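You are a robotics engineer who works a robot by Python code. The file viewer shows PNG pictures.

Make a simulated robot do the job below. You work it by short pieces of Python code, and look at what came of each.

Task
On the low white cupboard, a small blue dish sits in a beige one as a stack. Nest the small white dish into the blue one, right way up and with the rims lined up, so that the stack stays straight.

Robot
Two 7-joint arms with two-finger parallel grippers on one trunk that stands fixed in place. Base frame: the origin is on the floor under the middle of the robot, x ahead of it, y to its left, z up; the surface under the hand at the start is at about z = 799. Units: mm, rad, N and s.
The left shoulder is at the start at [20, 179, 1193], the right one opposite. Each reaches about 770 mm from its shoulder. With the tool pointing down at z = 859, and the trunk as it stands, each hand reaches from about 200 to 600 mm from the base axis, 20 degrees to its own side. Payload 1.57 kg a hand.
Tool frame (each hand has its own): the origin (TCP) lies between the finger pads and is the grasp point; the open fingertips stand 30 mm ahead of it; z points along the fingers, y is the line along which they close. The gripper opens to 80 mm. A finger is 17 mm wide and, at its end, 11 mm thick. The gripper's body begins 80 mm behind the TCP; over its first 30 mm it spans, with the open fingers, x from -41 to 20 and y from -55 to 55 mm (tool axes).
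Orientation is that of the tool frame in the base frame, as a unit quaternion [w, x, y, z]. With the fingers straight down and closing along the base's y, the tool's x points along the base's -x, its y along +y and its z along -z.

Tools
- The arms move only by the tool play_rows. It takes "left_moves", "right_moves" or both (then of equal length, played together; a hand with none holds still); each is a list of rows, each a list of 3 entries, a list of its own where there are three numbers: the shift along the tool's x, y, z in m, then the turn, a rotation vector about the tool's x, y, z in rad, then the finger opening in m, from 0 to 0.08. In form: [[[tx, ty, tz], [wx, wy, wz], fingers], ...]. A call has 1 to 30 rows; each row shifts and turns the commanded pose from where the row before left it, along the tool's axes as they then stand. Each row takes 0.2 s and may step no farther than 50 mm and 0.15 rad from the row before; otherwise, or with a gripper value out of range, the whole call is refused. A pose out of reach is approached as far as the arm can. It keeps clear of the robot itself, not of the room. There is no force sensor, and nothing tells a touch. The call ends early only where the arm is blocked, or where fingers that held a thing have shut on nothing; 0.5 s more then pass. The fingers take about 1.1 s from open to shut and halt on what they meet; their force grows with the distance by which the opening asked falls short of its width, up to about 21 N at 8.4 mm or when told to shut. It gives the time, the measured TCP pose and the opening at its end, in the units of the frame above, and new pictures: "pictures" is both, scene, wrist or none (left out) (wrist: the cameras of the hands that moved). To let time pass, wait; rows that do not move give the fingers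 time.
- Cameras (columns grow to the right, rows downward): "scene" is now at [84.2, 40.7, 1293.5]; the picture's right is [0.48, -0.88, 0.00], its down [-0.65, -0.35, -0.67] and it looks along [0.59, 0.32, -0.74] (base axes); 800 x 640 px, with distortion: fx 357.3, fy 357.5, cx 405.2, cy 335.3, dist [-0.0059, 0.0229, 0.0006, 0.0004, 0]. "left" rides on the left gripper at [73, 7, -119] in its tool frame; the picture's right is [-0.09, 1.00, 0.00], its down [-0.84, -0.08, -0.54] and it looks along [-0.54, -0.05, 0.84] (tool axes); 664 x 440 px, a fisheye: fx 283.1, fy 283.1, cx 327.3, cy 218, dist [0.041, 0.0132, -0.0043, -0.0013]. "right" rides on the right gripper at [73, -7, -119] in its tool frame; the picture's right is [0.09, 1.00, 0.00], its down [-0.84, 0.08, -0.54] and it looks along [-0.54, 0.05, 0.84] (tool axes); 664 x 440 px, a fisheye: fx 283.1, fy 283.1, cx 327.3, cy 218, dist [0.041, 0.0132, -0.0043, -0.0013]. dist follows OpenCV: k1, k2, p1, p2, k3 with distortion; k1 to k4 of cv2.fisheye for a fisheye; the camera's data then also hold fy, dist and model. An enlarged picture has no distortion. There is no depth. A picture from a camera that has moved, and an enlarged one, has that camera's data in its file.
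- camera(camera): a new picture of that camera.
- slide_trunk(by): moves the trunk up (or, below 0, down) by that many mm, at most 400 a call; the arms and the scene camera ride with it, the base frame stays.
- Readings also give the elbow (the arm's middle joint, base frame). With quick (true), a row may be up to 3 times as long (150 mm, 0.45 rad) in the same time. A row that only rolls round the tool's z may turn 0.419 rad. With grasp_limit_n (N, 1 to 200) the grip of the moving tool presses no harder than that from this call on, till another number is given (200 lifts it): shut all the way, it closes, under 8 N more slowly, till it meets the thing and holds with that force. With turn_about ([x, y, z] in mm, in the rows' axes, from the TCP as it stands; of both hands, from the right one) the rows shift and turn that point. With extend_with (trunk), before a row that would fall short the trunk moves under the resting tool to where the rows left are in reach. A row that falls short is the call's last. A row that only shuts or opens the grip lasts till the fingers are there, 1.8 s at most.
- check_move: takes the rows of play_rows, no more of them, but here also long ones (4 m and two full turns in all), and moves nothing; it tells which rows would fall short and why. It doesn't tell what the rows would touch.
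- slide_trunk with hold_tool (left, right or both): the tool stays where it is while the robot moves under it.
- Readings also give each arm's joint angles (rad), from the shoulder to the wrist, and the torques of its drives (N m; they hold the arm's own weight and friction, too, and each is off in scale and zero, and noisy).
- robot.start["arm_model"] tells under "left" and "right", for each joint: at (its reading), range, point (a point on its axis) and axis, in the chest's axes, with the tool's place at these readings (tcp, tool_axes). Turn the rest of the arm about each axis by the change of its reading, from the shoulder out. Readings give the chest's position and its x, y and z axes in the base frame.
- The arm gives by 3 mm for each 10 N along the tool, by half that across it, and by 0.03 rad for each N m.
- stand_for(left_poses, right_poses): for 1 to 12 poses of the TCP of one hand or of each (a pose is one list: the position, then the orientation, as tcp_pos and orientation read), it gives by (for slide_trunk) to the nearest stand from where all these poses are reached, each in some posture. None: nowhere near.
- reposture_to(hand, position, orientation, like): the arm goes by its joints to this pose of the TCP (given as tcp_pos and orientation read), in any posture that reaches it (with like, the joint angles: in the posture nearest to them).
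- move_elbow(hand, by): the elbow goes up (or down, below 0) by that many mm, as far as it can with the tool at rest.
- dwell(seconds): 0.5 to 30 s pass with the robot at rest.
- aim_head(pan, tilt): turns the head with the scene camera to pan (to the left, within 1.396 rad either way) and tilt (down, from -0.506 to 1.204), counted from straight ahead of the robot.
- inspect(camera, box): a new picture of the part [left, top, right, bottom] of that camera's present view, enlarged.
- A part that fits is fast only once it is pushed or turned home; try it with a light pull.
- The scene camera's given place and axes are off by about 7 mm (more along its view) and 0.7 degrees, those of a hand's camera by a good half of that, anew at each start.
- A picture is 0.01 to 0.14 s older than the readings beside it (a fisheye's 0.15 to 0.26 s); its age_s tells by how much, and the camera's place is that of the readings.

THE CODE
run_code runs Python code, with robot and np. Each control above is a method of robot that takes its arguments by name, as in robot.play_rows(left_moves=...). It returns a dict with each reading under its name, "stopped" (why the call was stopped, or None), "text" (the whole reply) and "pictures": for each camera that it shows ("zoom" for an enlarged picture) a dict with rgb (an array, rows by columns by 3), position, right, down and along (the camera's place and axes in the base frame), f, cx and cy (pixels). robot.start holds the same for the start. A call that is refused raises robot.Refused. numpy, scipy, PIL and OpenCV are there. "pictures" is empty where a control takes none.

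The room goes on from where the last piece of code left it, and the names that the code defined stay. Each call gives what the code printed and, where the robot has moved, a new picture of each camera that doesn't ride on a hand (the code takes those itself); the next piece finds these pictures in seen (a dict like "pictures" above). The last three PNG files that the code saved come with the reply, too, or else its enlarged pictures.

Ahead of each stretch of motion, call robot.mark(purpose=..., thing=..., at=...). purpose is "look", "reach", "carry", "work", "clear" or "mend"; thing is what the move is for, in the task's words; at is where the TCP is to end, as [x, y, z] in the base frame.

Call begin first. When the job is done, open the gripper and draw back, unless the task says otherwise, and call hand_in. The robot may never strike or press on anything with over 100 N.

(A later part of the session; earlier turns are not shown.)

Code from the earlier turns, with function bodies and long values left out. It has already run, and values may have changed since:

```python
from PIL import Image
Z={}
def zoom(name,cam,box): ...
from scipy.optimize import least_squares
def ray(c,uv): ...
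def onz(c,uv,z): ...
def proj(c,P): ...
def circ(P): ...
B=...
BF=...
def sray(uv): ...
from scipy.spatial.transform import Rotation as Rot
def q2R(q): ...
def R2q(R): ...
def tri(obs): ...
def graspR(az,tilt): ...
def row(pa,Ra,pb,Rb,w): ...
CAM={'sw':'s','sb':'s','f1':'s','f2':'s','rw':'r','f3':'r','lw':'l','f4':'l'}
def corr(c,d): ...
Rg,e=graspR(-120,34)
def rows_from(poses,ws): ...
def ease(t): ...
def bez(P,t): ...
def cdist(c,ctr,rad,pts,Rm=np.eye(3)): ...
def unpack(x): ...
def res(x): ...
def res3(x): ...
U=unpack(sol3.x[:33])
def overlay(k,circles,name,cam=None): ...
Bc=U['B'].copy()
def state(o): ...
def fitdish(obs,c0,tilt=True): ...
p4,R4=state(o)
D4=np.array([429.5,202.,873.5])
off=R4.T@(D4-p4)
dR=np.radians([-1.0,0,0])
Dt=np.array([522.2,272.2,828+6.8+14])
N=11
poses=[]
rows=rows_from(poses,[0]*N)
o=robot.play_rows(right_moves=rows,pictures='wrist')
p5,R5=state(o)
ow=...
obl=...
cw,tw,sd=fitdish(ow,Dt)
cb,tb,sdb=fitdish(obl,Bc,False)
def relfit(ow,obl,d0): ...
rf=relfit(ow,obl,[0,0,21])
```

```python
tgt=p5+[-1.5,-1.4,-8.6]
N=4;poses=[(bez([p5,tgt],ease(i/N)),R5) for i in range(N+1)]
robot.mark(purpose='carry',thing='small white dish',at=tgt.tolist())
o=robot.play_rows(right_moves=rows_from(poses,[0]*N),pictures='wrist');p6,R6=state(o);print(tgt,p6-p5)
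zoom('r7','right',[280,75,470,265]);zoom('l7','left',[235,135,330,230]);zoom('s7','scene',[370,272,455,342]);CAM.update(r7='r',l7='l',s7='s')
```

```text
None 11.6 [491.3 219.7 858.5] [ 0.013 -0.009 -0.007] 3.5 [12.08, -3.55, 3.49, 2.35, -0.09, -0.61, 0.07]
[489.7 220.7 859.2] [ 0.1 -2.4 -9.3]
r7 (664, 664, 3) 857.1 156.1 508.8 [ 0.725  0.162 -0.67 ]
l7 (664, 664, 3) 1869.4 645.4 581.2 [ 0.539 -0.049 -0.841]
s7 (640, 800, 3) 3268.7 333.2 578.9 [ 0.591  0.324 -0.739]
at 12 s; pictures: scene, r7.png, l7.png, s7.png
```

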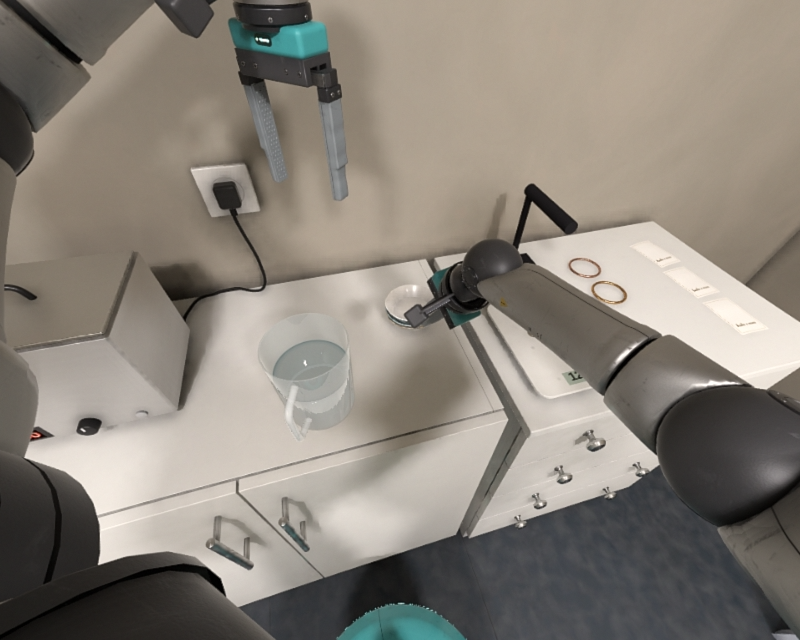

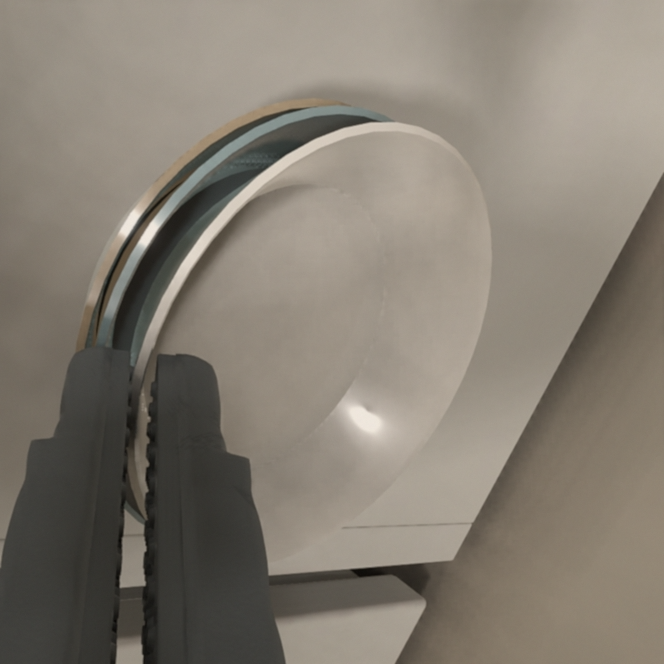

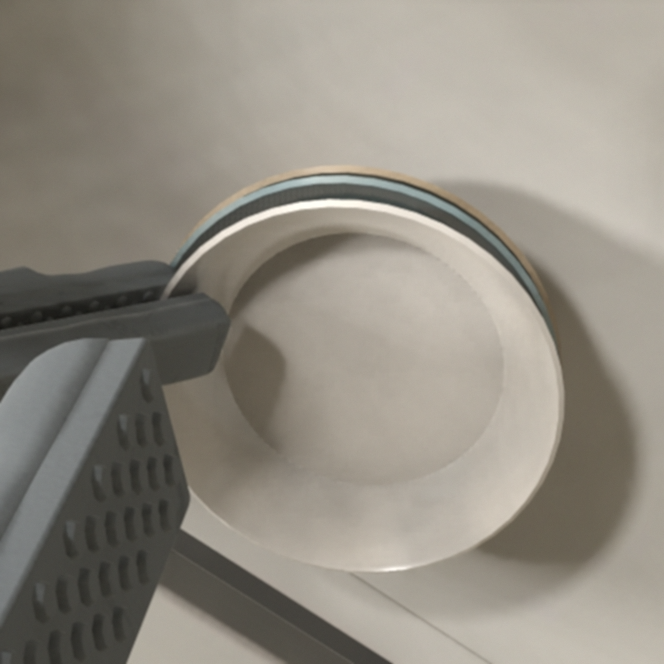

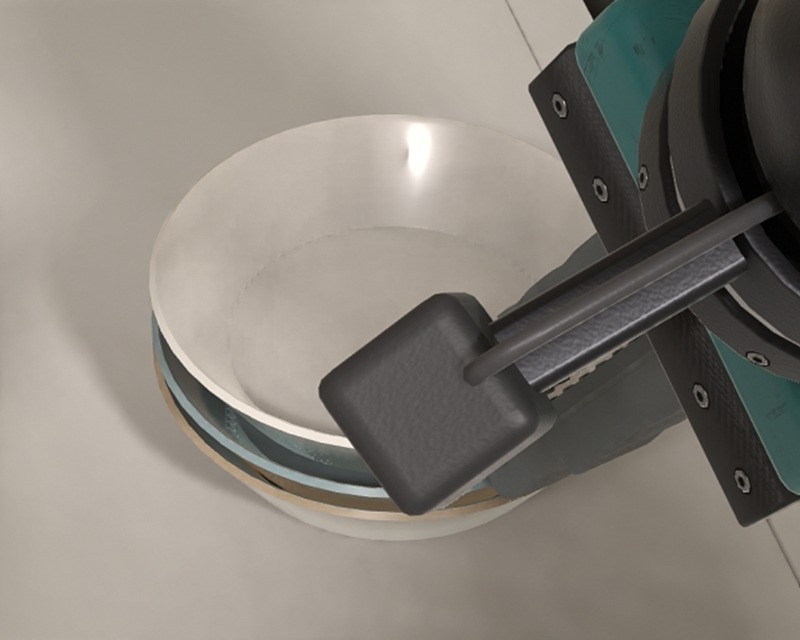

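```python
robot.mark(purpose='clear',thing='small white dish',at=p6.tolist())
o=robot.play_rows(right_moves=[[[0,0,0],[0,0,0],w] for w in (0.007,0.011,0.018)],pictures='wrist');p7,R7=state(o)
zoom('r8','right',[280,75,470,265]);zoom('l8','left',[235,135,330,230]);zoom('s8','scene',[370,272,455,342]);CAM.update(r8='r',l8='l',s8='s')
```

```text
None 12.8 [491.3 219.6 858. ] [ 0.013 -0.008 -0.009] 17.7 [12.66, -3.48, 3.82, 2.25, -0.06, -0.52, 0.06]
r8 (664, 664, 3) 857.1 156.1 508.8 [ 0.726  0.163 -0.669]
l8 (664, 664, 3) 1869.4 645.4 581.2 [ 0.539 -0.049 -0.841]
s8 (640, 800, 3) 3268.7 333.2 578.9 [ 0.591  0.324 -0.739]
at 13 s; pictures: scene, r8.png, l8.png, s8.png
```

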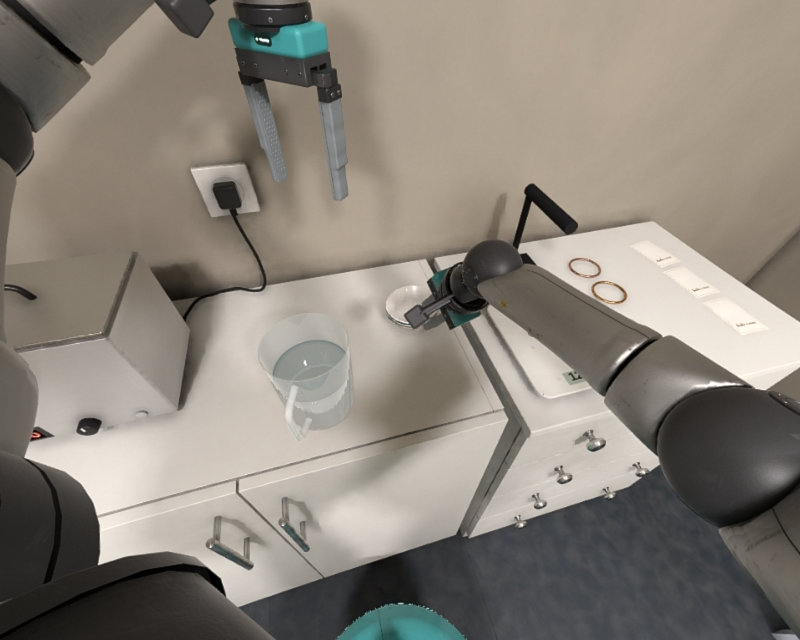

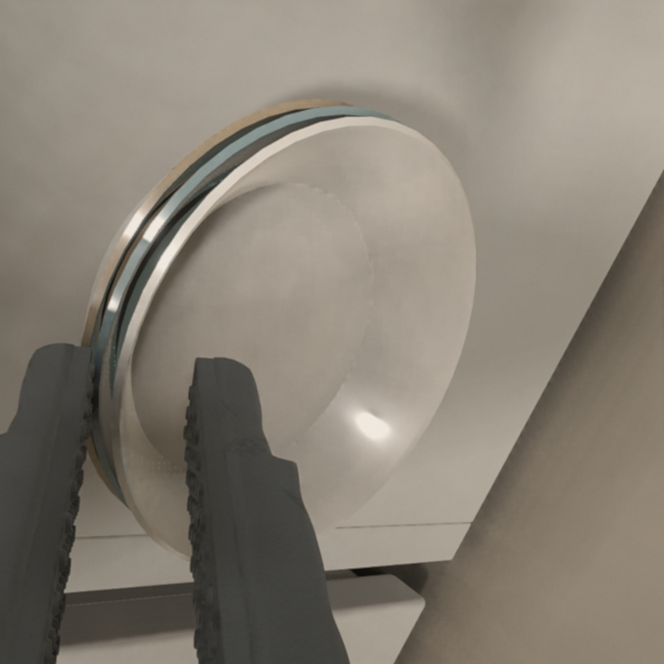

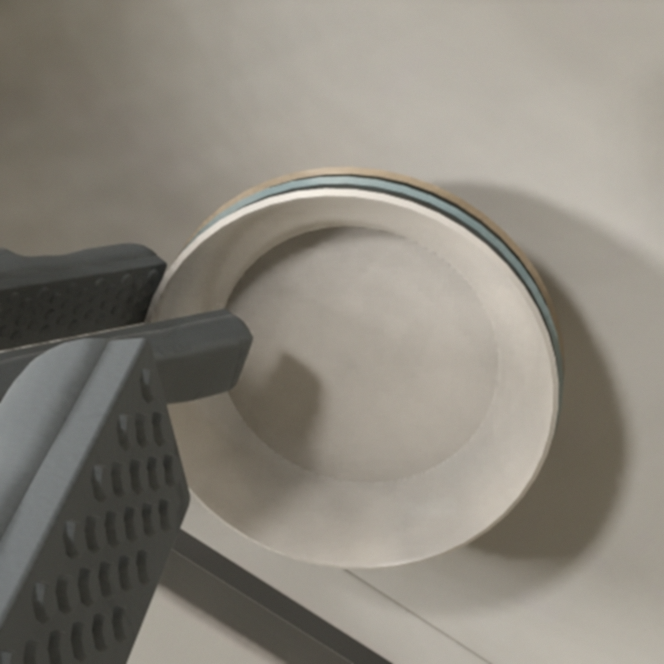

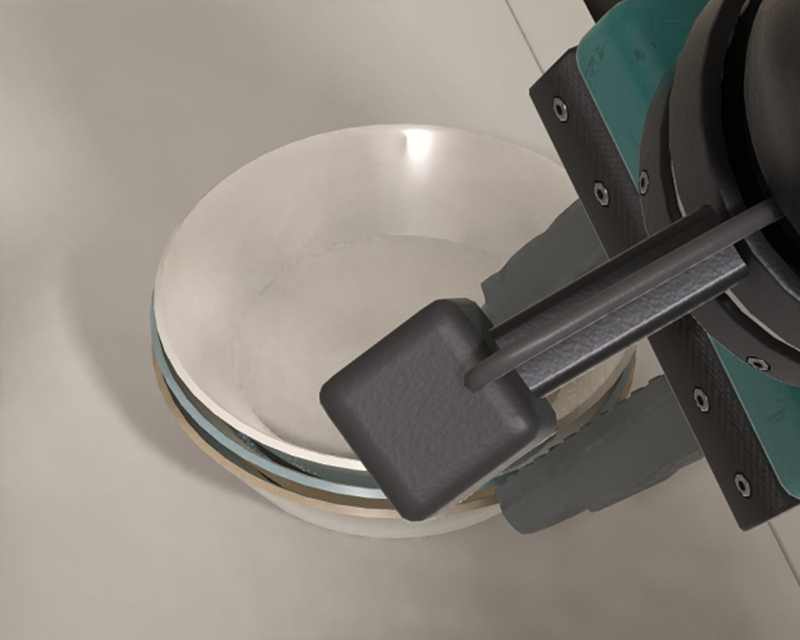

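```python
ow=[('r8',[(365,116),(415,130),(455,170),(476,250),(468,325),(440,402),(395,468),(340,520),(165,545),(128,505),(113,430),(122,355),(155,275),(215,193),(290,137)],[(290,182),(340,200),(369,250),(368,310),(348,375),(310,426),(280,449),(133,385),(150,445)],1),
('l8',[(148,310),(180,255),(245,208),(330,187),(420,203),(490,246),(538,308),(559,390),(542,467),(485,532),(380,567),(290,556),(220,522)],[(340,226),(415,241),(473,287),(498,360),(478,427),(425,470),(365,482),(295,465),(243,418)],1),
('s8',[(154,295),(168,240),(213,184),(298,140),(398,124),(485,135),(550,160),(168,353),(218,410),(290,452),(365,470)],[(236,345),(258,293),(318,251),(400,235),(485,248),(250,400)],1)]
obl=[('r8',[(335,105),(372,109),(280,117),(215,156),(155,218),(113,290),(97,355)],None,1),
('l8',[(205,230),(260,193),(335,175),(410,186),(480,221),(532,277),(558,335),(564,375)],None,1),
('s8',[(150,315),(164,376),(215,440),(290,478),(380,497)],None,1)]
print(relfit(ow,obl,[0,0,7]))
for a in ow: print(a[0],fitdish([a],Bc+[0,0,7]))
```

```text
(array([-0.051, -0.983,  9.377]), array([-0.886, -1.552]), array([[ 0.456,  1.482, -1.201],
       [-0.391,  1.166, -0.454],
       [-0.155,  0.243, -0.231]]), np.float64(0.2687047992769518))
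r8 (array([522.361, 272.067, 836.035]), array([-0.665, -1.251]), np.float64(0.2550327462582539))
l8 (array([521.539, 271.746, 836.141]), array([-1.485, -2.136]), np.float64(0.169688104929712))
s8 (array([524.005, 272.082, 834.288]), array([-0.239, -1.918]), np.float64(0.2718153425309299))
at 13 s; pictures: none, as the robot has not moved
```

```python
end=p7-85*R7[:,2]+np.array([-10,-35,15])
N=8;poses=[(bez([p7,p7-60*R7[:,2],end],ease(i/N)),R7) for i in range(N+1)]
ws=[.018,.018,.018,.03,.045,.06,.075,.08]
rows=rows_from(poses,ws);print(robot.check_move(right_moves=rows)['text'])
robot.mark(purpose='clear',thing='small white dish',at=end.tolist())
o=robot.play_rows(right_moves=rows,pictures='wrist');p8,R8=state(o)
c=o['pictures']['right'];X=Bc-c['position'];v=np.array([X@c['right'],X@c['down'],X@c['along']]);a=np.arctan2(np.hypot(*v[:2]),v[2]);uv=v[:2]/np.hypot(*v[:2])*a*c['f']+[c['cx'],c['cy']]
zoom('r9','right',[int(uv[0]-70),int(uv[1]-70),int(uv[0]+70),int(uv[1]+70)]);zoom('l9','left',[235,135,330,230]);zoom('s9','scene',[375,274,450,338]);CAM.update(r9='r',l9='l',s9='s')
```

```text
every row is in reach
None 14.7 [456.  149.4 945.9] [ 0.017 -0.013 -0.004] 79.9 [13.24, -2.42, 5.54, 1.38, -0.1, -0.47, 0.02]
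r9 (664, 664, 3) 1113.2 94.6 754.4 [ 0.727  0.158 -0.668]
l9 (664, 664, 3) 1869.4 645.4 581.2 [ 0.539 -0.049 -0.841]
s9 (640, 800, 3) 3575.5 326.9 613.2 [ 0.591  0.324 -0.739]
at 15 s; pictures: scene, r9.png, l9.png, s9.png
```

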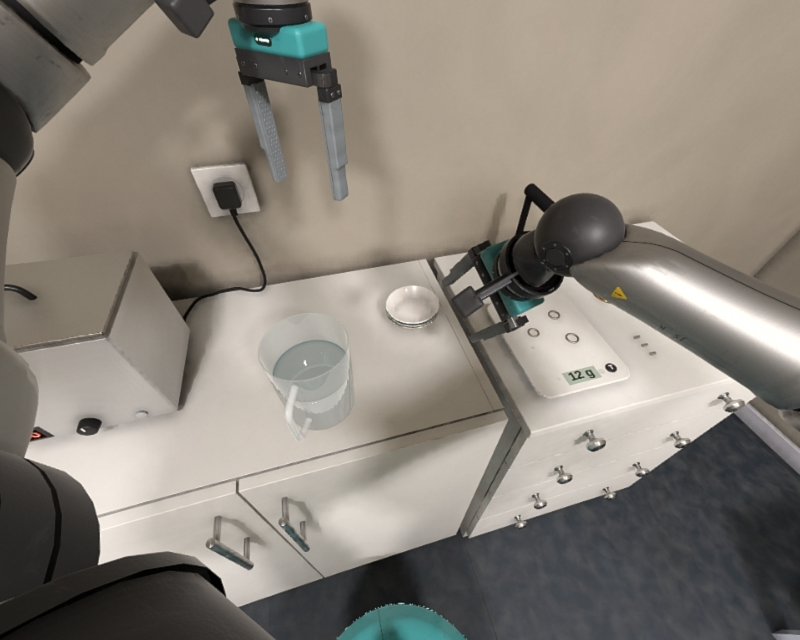

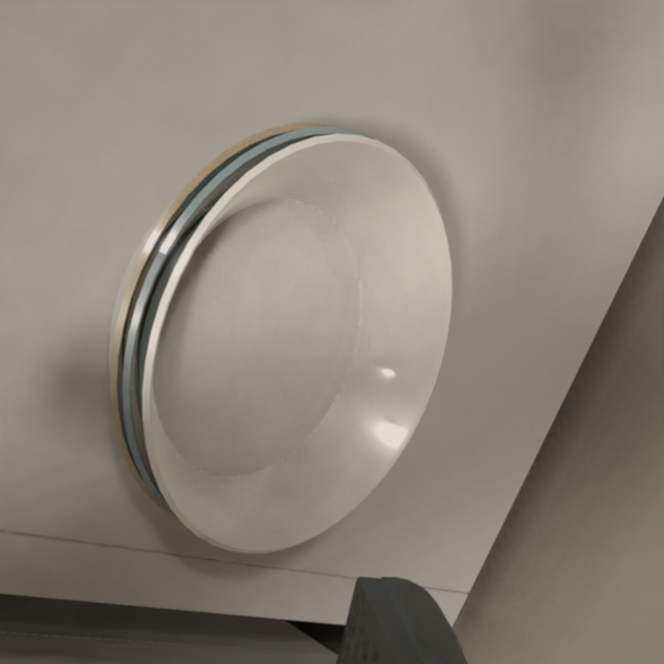

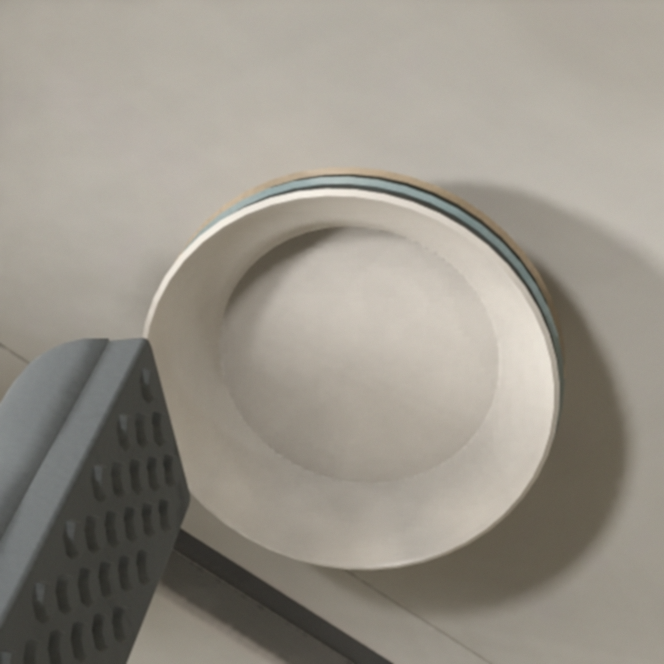

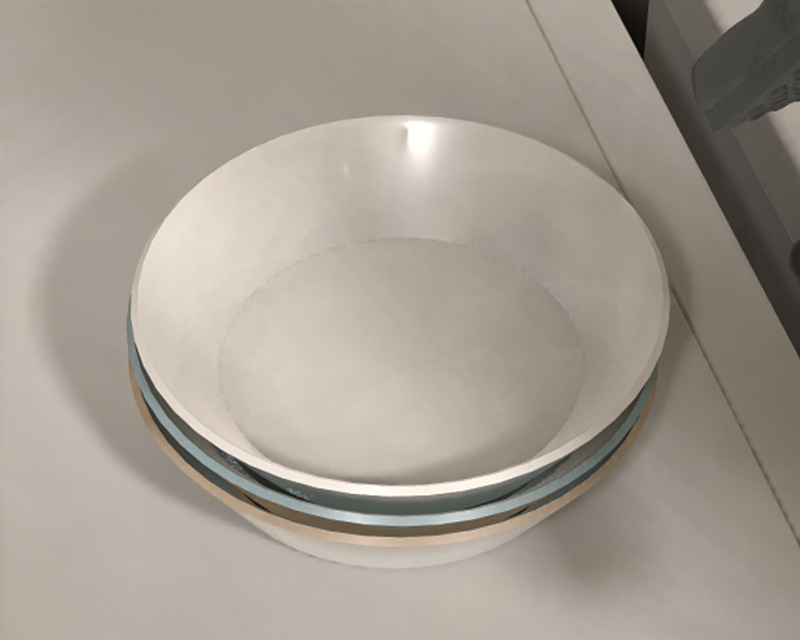

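```python
ow=[('r9',[(340,133),(390,147),(430,192),(452,280),(442,360),(408,445),(355,508),(300,544),(258,553),(205,540),(165,497),(142,420),(150,335),(180,255),(225,190),(280,150)],[(280,198),(325,213),(355,255),(362,305),(345,378),(308,437),(240,476),(180,455),(153,380)],1),
('l9',[(148,310),(180,255),(245,208),(330,188),(420,204),(490,247),(538,309),(559,390),(542,469),(485,534),(380,569),(290,558),(220,524)],[(340,226),(415,241),(473,287),(498,360),(478,427),(425,470),(365,482),(295,465),(243,418),(221,345)],1),
('s9',[(131,300),(148,240),(200,181),(295,133),(405,115),(500,128),(590,168),(648,228),(670,300),(650,378),(585,445),(500,483),(400,496),(300,481),(215,444),(155,383)],[(220,360),(243,302),(305,258),(400,237),(490,252),(555,298),(584,365),(560,432),(238,425)],1)]
obl=[('r9',[(325,126),(270,138),(210,178),(160,245),(130,320),(122,395),(135,460)],None,1),
('l9',[(205,230),(260,193),(335,176),(410,187),(480,222),(532,278),(558,335),(564,375)],None,1),
('s9',[(127,330),(145,400),(205,468),(290,510),(395,526),(500,510),(590,462),(642,402)],None,1)]
print(relfit(ow,obl,[0,0,7]));print(fitdish(ow,Bc+[0,0,7]),Bc)
print('blue before, same method',fitdish([(k,B[k],BF.get(k),1) for k in ('sb','lw','r2b')],Bc))
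```

```text
(array([-0.039, -1.136,  9.435]), array([-0.716, -2.232]), array([[-3.253, -3.026, -0.61 ],
       [-0.07 ,  1.007, -1.112],
       [ 0.67 ,  0.76 , -1.55 ]]), np.float64(0.2609002594874378))
(array([522.183, 270.768, 834.032]), array([-0.328, -3.064]), np.float64(1.0458559320945682)) [521.82  271.581 827.915]
blue before, same method (array([521.612, 271.45 , 828.048]), array([ 0.268, -0.251]), np.float64(0.435698346256618))
at 15 s; pictures: none, as the robot has not moved
```

```python
from scipy.ndimage import map_coordinates,gaussian_filter
def edges(k,ctr,rad,Rm,w,n=90):
    c=corr(Z[k],U[CAM[k]]);t=np.linspace(0,2*np.pi,n,endpoint=False)
    q=proj(c,ctr+(np.c_[np.cos(t),np.sin(t),0*t]*rad)@Rm.T);tg=np.roll(q,-1,0)-np.roll(q,1,0);tg/=np.linalg.norm(tg,axis=1)[:,None]
    nn=np.c_[tg[:,1],-tg[:,0]];nn*=np.sign(((q-q.mean(0))*nn).sum(1))[:,None]
    im=gaussian_filter(Z[k]['rgb'].astype(float),(1,1,0));s=np.arange(-w,w+.01,.25);out=[]
    for a,b,tt in zip(q,nn,tg):
        pr=0
        for j in (-3,-1.5,0,1.5,3):
            P=a+j*tt+s[:,None]*b;pr=pr+np.stack([map_coordinates(im[...,ch],[P[:,1],P[:,0]],order=1) for ch in range(3)],1)/5
        gr=np.linalg.norm(np.gradient(pr,axis=0),axis=1)*4;i=gr.argmax()
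        if 1<i<len(s)-2 and gr[i]>1.5:out.append(tuple(a+s[i]*b))
    return out
def autofit(k,c,tl,w):
    cam=corr(Z[k],U[CAM[k]])
    for it in range(3):
        Rm=Rot.from_rotvec(np.r_[np.radians(tl),0]).as_matrix()
        a=edges(k,c,U['R'],Rm,w);b=edges(k,c-Rm[:,2]*U['dep'],U['Rf'],Rm,w)
        b=[p for p,d in zip(b,cdist(cam,c,U['R'],b,Rm)) if abs(d)>4]
        def f(x):
            Rm=Rot.from_rotvec([x[3],x[4],0]).as_matrix()
            return np.r_[cdist(cam,x[:3],U['R'],a,Rm),cdist(cam,x[:3]-Rm[:,2]*U['dep'],U['Rf'],b,Rm)]
        s=least_squares(f,np.r_[c,np.radians(tl)],x_scale=[1,1,1,.02,.02],loss='soft_l1',f_scale=.2);c=s.x[:3];tl=np.degrees(s.x[3:])
    print(k,c,tl,len(a),len(b),np.median(abs(s.fun)))
for a in ow:
    c,tl,_=fitdish([a],Bc+[0,0,7]);autofit(a[0],c,tl,4)
for k in ('sb','lw'):
    c,tl,_=fitdish([(k,B[k],BF[k],1)],Bc);autofit(k,c,tl,4 if k=='sb' else 2.5)
```

```text
r9 [518.704 267.488 836.436] [-0.859 -2.047] 90 58 0.060451171731512154
l9 [521.744 271.434 835.65 ] [-1.057 -2.318] 80 89 0.07613746197756409
s9 [521.719 270.964 836.501] [-0.747 -2.072] 87 54 0.0521599069376143
sb [521.284 271.418 828.7  ] [ 0.125 -0.057] 86 52 0.08700384707237349
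lw [520.86  271.34  828.002] [0.781 0.077] 76 71 0.1658309704552637
at 15 s; pictures: none, as the robot has not moved
```

Request:
hand_in()

```text
Handed in.
```

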